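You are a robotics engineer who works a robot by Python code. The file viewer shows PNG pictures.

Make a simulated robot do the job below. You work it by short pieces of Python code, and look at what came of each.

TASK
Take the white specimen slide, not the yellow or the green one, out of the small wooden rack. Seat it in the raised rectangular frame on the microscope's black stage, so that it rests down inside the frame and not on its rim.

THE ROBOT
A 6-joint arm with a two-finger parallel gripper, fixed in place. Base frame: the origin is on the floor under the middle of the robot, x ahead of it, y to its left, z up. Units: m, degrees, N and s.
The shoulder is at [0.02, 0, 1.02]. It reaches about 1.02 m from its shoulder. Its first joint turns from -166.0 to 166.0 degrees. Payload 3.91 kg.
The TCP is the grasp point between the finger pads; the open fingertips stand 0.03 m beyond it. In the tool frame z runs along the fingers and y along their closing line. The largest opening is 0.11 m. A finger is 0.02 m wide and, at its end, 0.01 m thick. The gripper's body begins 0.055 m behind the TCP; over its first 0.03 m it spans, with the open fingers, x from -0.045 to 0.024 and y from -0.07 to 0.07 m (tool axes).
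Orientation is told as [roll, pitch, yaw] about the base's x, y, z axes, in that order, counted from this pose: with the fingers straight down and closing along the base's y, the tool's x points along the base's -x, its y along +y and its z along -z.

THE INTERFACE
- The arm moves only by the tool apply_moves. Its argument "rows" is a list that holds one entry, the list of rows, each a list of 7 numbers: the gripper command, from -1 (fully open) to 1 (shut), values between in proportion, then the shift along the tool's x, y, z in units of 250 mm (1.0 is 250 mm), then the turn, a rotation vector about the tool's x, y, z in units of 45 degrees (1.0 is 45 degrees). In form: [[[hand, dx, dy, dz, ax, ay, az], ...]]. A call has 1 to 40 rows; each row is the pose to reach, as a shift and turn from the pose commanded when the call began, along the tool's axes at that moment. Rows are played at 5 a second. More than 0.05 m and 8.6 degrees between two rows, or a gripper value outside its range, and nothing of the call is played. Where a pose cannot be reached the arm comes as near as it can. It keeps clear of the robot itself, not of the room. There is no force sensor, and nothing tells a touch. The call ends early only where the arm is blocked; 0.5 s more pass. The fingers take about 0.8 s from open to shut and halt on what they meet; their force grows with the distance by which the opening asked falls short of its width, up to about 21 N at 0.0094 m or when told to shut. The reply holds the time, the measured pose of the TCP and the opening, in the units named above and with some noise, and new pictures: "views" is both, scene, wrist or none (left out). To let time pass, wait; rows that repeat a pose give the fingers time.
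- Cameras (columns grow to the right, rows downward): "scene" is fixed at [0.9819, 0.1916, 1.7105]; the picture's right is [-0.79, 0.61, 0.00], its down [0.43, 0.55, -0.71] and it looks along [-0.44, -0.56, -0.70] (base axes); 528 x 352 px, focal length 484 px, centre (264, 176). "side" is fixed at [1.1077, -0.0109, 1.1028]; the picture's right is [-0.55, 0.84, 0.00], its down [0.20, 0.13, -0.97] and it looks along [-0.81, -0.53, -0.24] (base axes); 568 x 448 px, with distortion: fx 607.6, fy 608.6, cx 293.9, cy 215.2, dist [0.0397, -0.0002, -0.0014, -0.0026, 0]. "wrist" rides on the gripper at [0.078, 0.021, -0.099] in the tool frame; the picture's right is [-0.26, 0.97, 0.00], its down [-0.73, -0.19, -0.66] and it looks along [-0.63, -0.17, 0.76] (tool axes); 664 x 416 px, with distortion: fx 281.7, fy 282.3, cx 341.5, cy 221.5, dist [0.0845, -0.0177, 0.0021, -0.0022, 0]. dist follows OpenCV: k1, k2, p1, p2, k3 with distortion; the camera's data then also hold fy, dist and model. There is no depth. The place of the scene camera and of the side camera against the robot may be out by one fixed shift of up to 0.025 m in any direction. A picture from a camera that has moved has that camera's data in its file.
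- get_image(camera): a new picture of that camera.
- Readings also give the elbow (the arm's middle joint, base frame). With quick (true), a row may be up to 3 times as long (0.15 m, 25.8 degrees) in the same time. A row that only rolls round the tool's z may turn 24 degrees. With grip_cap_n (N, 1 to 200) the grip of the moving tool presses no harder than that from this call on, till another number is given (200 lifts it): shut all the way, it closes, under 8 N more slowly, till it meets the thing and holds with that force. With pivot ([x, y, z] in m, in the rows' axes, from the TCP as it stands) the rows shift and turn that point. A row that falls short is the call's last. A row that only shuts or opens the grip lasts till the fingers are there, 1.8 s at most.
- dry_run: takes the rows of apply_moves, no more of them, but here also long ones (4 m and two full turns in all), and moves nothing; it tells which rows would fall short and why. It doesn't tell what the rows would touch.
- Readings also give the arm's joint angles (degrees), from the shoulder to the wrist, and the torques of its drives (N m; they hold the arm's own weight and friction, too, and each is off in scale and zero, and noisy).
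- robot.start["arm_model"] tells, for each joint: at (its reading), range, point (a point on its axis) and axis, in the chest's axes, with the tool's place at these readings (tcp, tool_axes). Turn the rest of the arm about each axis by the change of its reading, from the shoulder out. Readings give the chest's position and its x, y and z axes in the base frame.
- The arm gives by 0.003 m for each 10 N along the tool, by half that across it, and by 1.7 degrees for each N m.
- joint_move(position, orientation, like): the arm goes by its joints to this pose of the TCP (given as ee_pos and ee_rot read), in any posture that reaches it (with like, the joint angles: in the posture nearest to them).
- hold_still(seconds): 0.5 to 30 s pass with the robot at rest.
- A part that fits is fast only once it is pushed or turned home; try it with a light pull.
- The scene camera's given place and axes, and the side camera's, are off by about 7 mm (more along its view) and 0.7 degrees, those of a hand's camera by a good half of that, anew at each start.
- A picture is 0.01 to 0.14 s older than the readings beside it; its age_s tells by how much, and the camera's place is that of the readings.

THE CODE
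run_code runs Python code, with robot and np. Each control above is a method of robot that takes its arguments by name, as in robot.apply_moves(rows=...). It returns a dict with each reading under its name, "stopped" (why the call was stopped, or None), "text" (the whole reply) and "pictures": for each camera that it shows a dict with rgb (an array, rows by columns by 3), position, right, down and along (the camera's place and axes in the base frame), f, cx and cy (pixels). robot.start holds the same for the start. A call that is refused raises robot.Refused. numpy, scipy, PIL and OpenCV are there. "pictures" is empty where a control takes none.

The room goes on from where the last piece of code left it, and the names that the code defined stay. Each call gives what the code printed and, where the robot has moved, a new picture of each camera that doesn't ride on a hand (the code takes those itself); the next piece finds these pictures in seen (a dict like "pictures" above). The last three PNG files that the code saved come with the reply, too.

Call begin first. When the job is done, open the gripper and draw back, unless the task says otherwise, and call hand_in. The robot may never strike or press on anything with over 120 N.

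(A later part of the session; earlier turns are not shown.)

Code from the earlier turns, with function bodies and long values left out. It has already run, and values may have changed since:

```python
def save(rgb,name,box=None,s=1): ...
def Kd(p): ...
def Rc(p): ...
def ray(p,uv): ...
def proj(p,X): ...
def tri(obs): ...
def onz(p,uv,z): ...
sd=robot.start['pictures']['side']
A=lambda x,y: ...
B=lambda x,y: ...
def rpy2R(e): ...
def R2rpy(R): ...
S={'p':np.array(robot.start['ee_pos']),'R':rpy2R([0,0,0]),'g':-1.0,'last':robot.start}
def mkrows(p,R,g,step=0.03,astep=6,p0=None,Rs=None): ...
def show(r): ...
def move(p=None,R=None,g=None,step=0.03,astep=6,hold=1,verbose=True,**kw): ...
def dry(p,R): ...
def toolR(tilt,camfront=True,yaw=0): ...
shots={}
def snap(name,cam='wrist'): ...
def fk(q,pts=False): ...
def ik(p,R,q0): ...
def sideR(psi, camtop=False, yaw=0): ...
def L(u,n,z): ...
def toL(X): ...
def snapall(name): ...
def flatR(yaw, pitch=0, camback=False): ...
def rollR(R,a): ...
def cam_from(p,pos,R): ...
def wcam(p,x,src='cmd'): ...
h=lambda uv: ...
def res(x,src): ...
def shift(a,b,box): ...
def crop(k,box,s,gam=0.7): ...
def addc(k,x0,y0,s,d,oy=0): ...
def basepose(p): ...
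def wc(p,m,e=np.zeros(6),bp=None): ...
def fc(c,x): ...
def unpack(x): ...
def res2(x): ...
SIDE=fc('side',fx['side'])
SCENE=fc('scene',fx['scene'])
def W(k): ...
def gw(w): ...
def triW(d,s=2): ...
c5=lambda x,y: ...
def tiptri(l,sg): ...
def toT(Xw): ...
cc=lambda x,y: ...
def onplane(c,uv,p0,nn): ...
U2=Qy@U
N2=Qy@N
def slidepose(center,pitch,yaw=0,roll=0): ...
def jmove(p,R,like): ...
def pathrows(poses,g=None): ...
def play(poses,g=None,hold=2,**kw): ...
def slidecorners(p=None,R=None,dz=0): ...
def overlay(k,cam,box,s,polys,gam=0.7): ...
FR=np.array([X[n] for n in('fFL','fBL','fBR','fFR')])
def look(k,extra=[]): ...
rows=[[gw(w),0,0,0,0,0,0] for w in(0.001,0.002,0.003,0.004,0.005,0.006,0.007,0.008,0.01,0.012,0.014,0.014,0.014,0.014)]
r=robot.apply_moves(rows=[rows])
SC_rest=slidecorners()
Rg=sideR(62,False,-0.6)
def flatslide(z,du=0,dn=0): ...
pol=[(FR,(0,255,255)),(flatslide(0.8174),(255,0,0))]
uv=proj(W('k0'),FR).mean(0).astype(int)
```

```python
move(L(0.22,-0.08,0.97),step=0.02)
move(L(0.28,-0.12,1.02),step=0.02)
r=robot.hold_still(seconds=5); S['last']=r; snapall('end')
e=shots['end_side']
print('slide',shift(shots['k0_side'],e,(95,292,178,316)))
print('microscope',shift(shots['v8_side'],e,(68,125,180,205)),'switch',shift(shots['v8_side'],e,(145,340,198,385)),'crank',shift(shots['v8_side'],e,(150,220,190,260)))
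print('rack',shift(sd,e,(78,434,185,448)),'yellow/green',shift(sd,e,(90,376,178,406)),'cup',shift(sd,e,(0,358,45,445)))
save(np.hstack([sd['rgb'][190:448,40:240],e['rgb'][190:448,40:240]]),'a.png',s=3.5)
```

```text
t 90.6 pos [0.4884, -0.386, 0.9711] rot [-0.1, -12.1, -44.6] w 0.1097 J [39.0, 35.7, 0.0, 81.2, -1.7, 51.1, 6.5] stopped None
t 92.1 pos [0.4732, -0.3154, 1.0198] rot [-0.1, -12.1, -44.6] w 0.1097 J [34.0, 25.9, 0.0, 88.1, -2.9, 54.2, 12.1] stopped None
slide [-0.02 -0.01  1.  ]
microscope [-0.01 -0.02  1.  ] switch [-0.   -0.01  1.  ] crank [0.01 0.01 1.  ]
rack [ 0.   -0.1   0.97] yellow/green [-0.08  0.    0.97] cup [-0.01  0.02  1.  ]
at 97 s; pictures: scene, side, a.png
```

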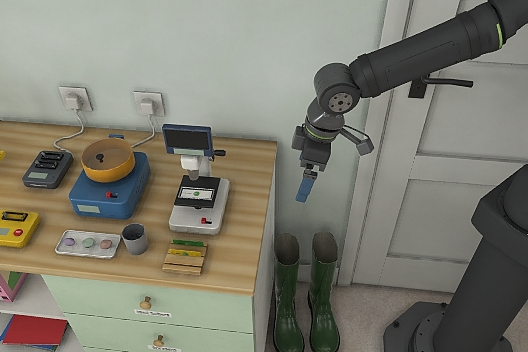

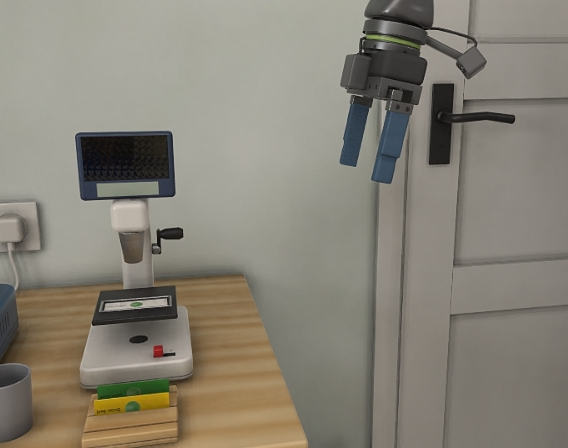

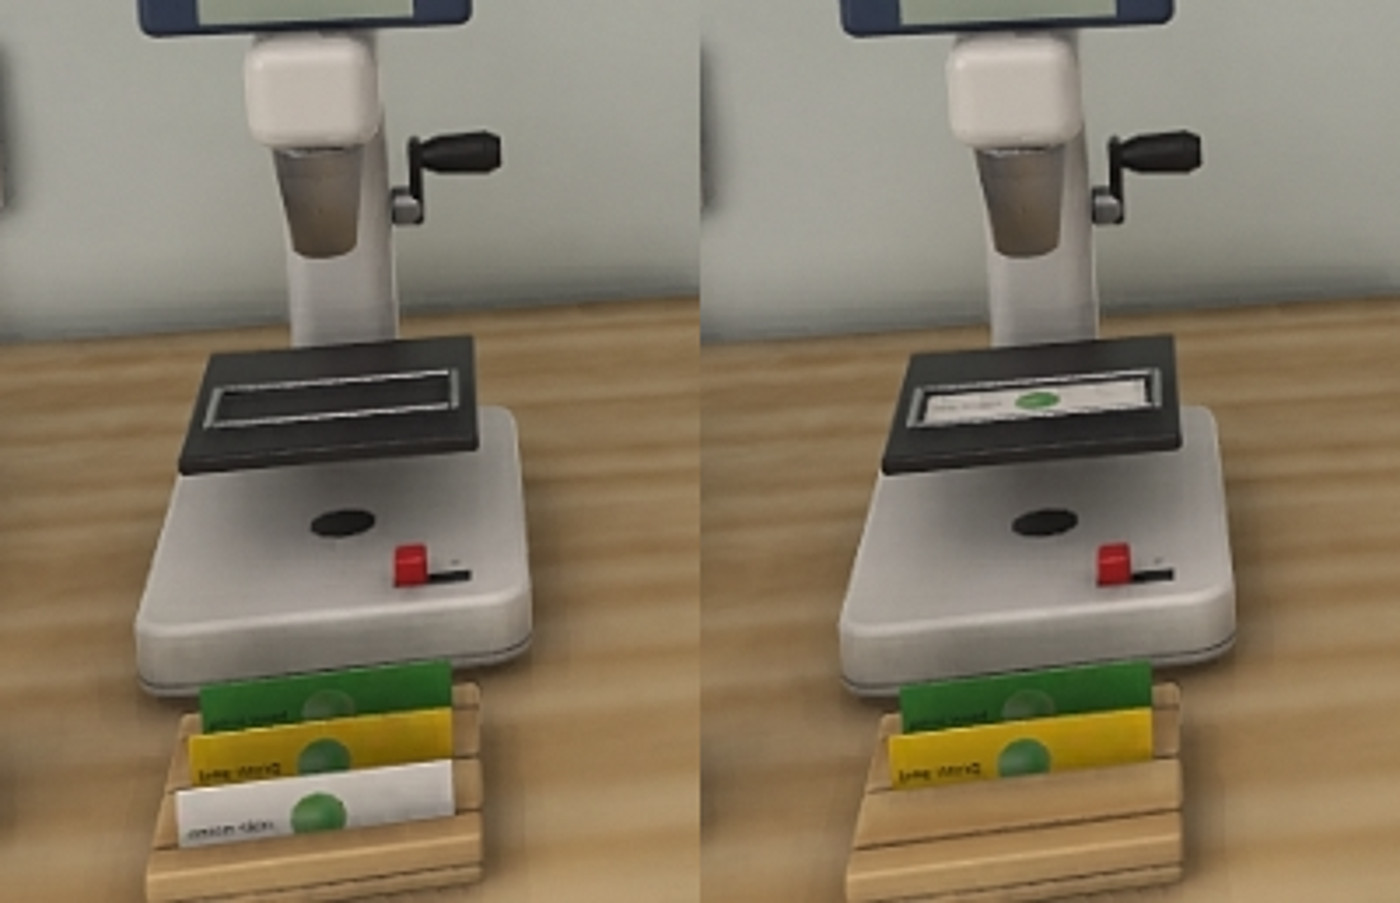

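Request:
hand_in()

```text
Handed in.
```

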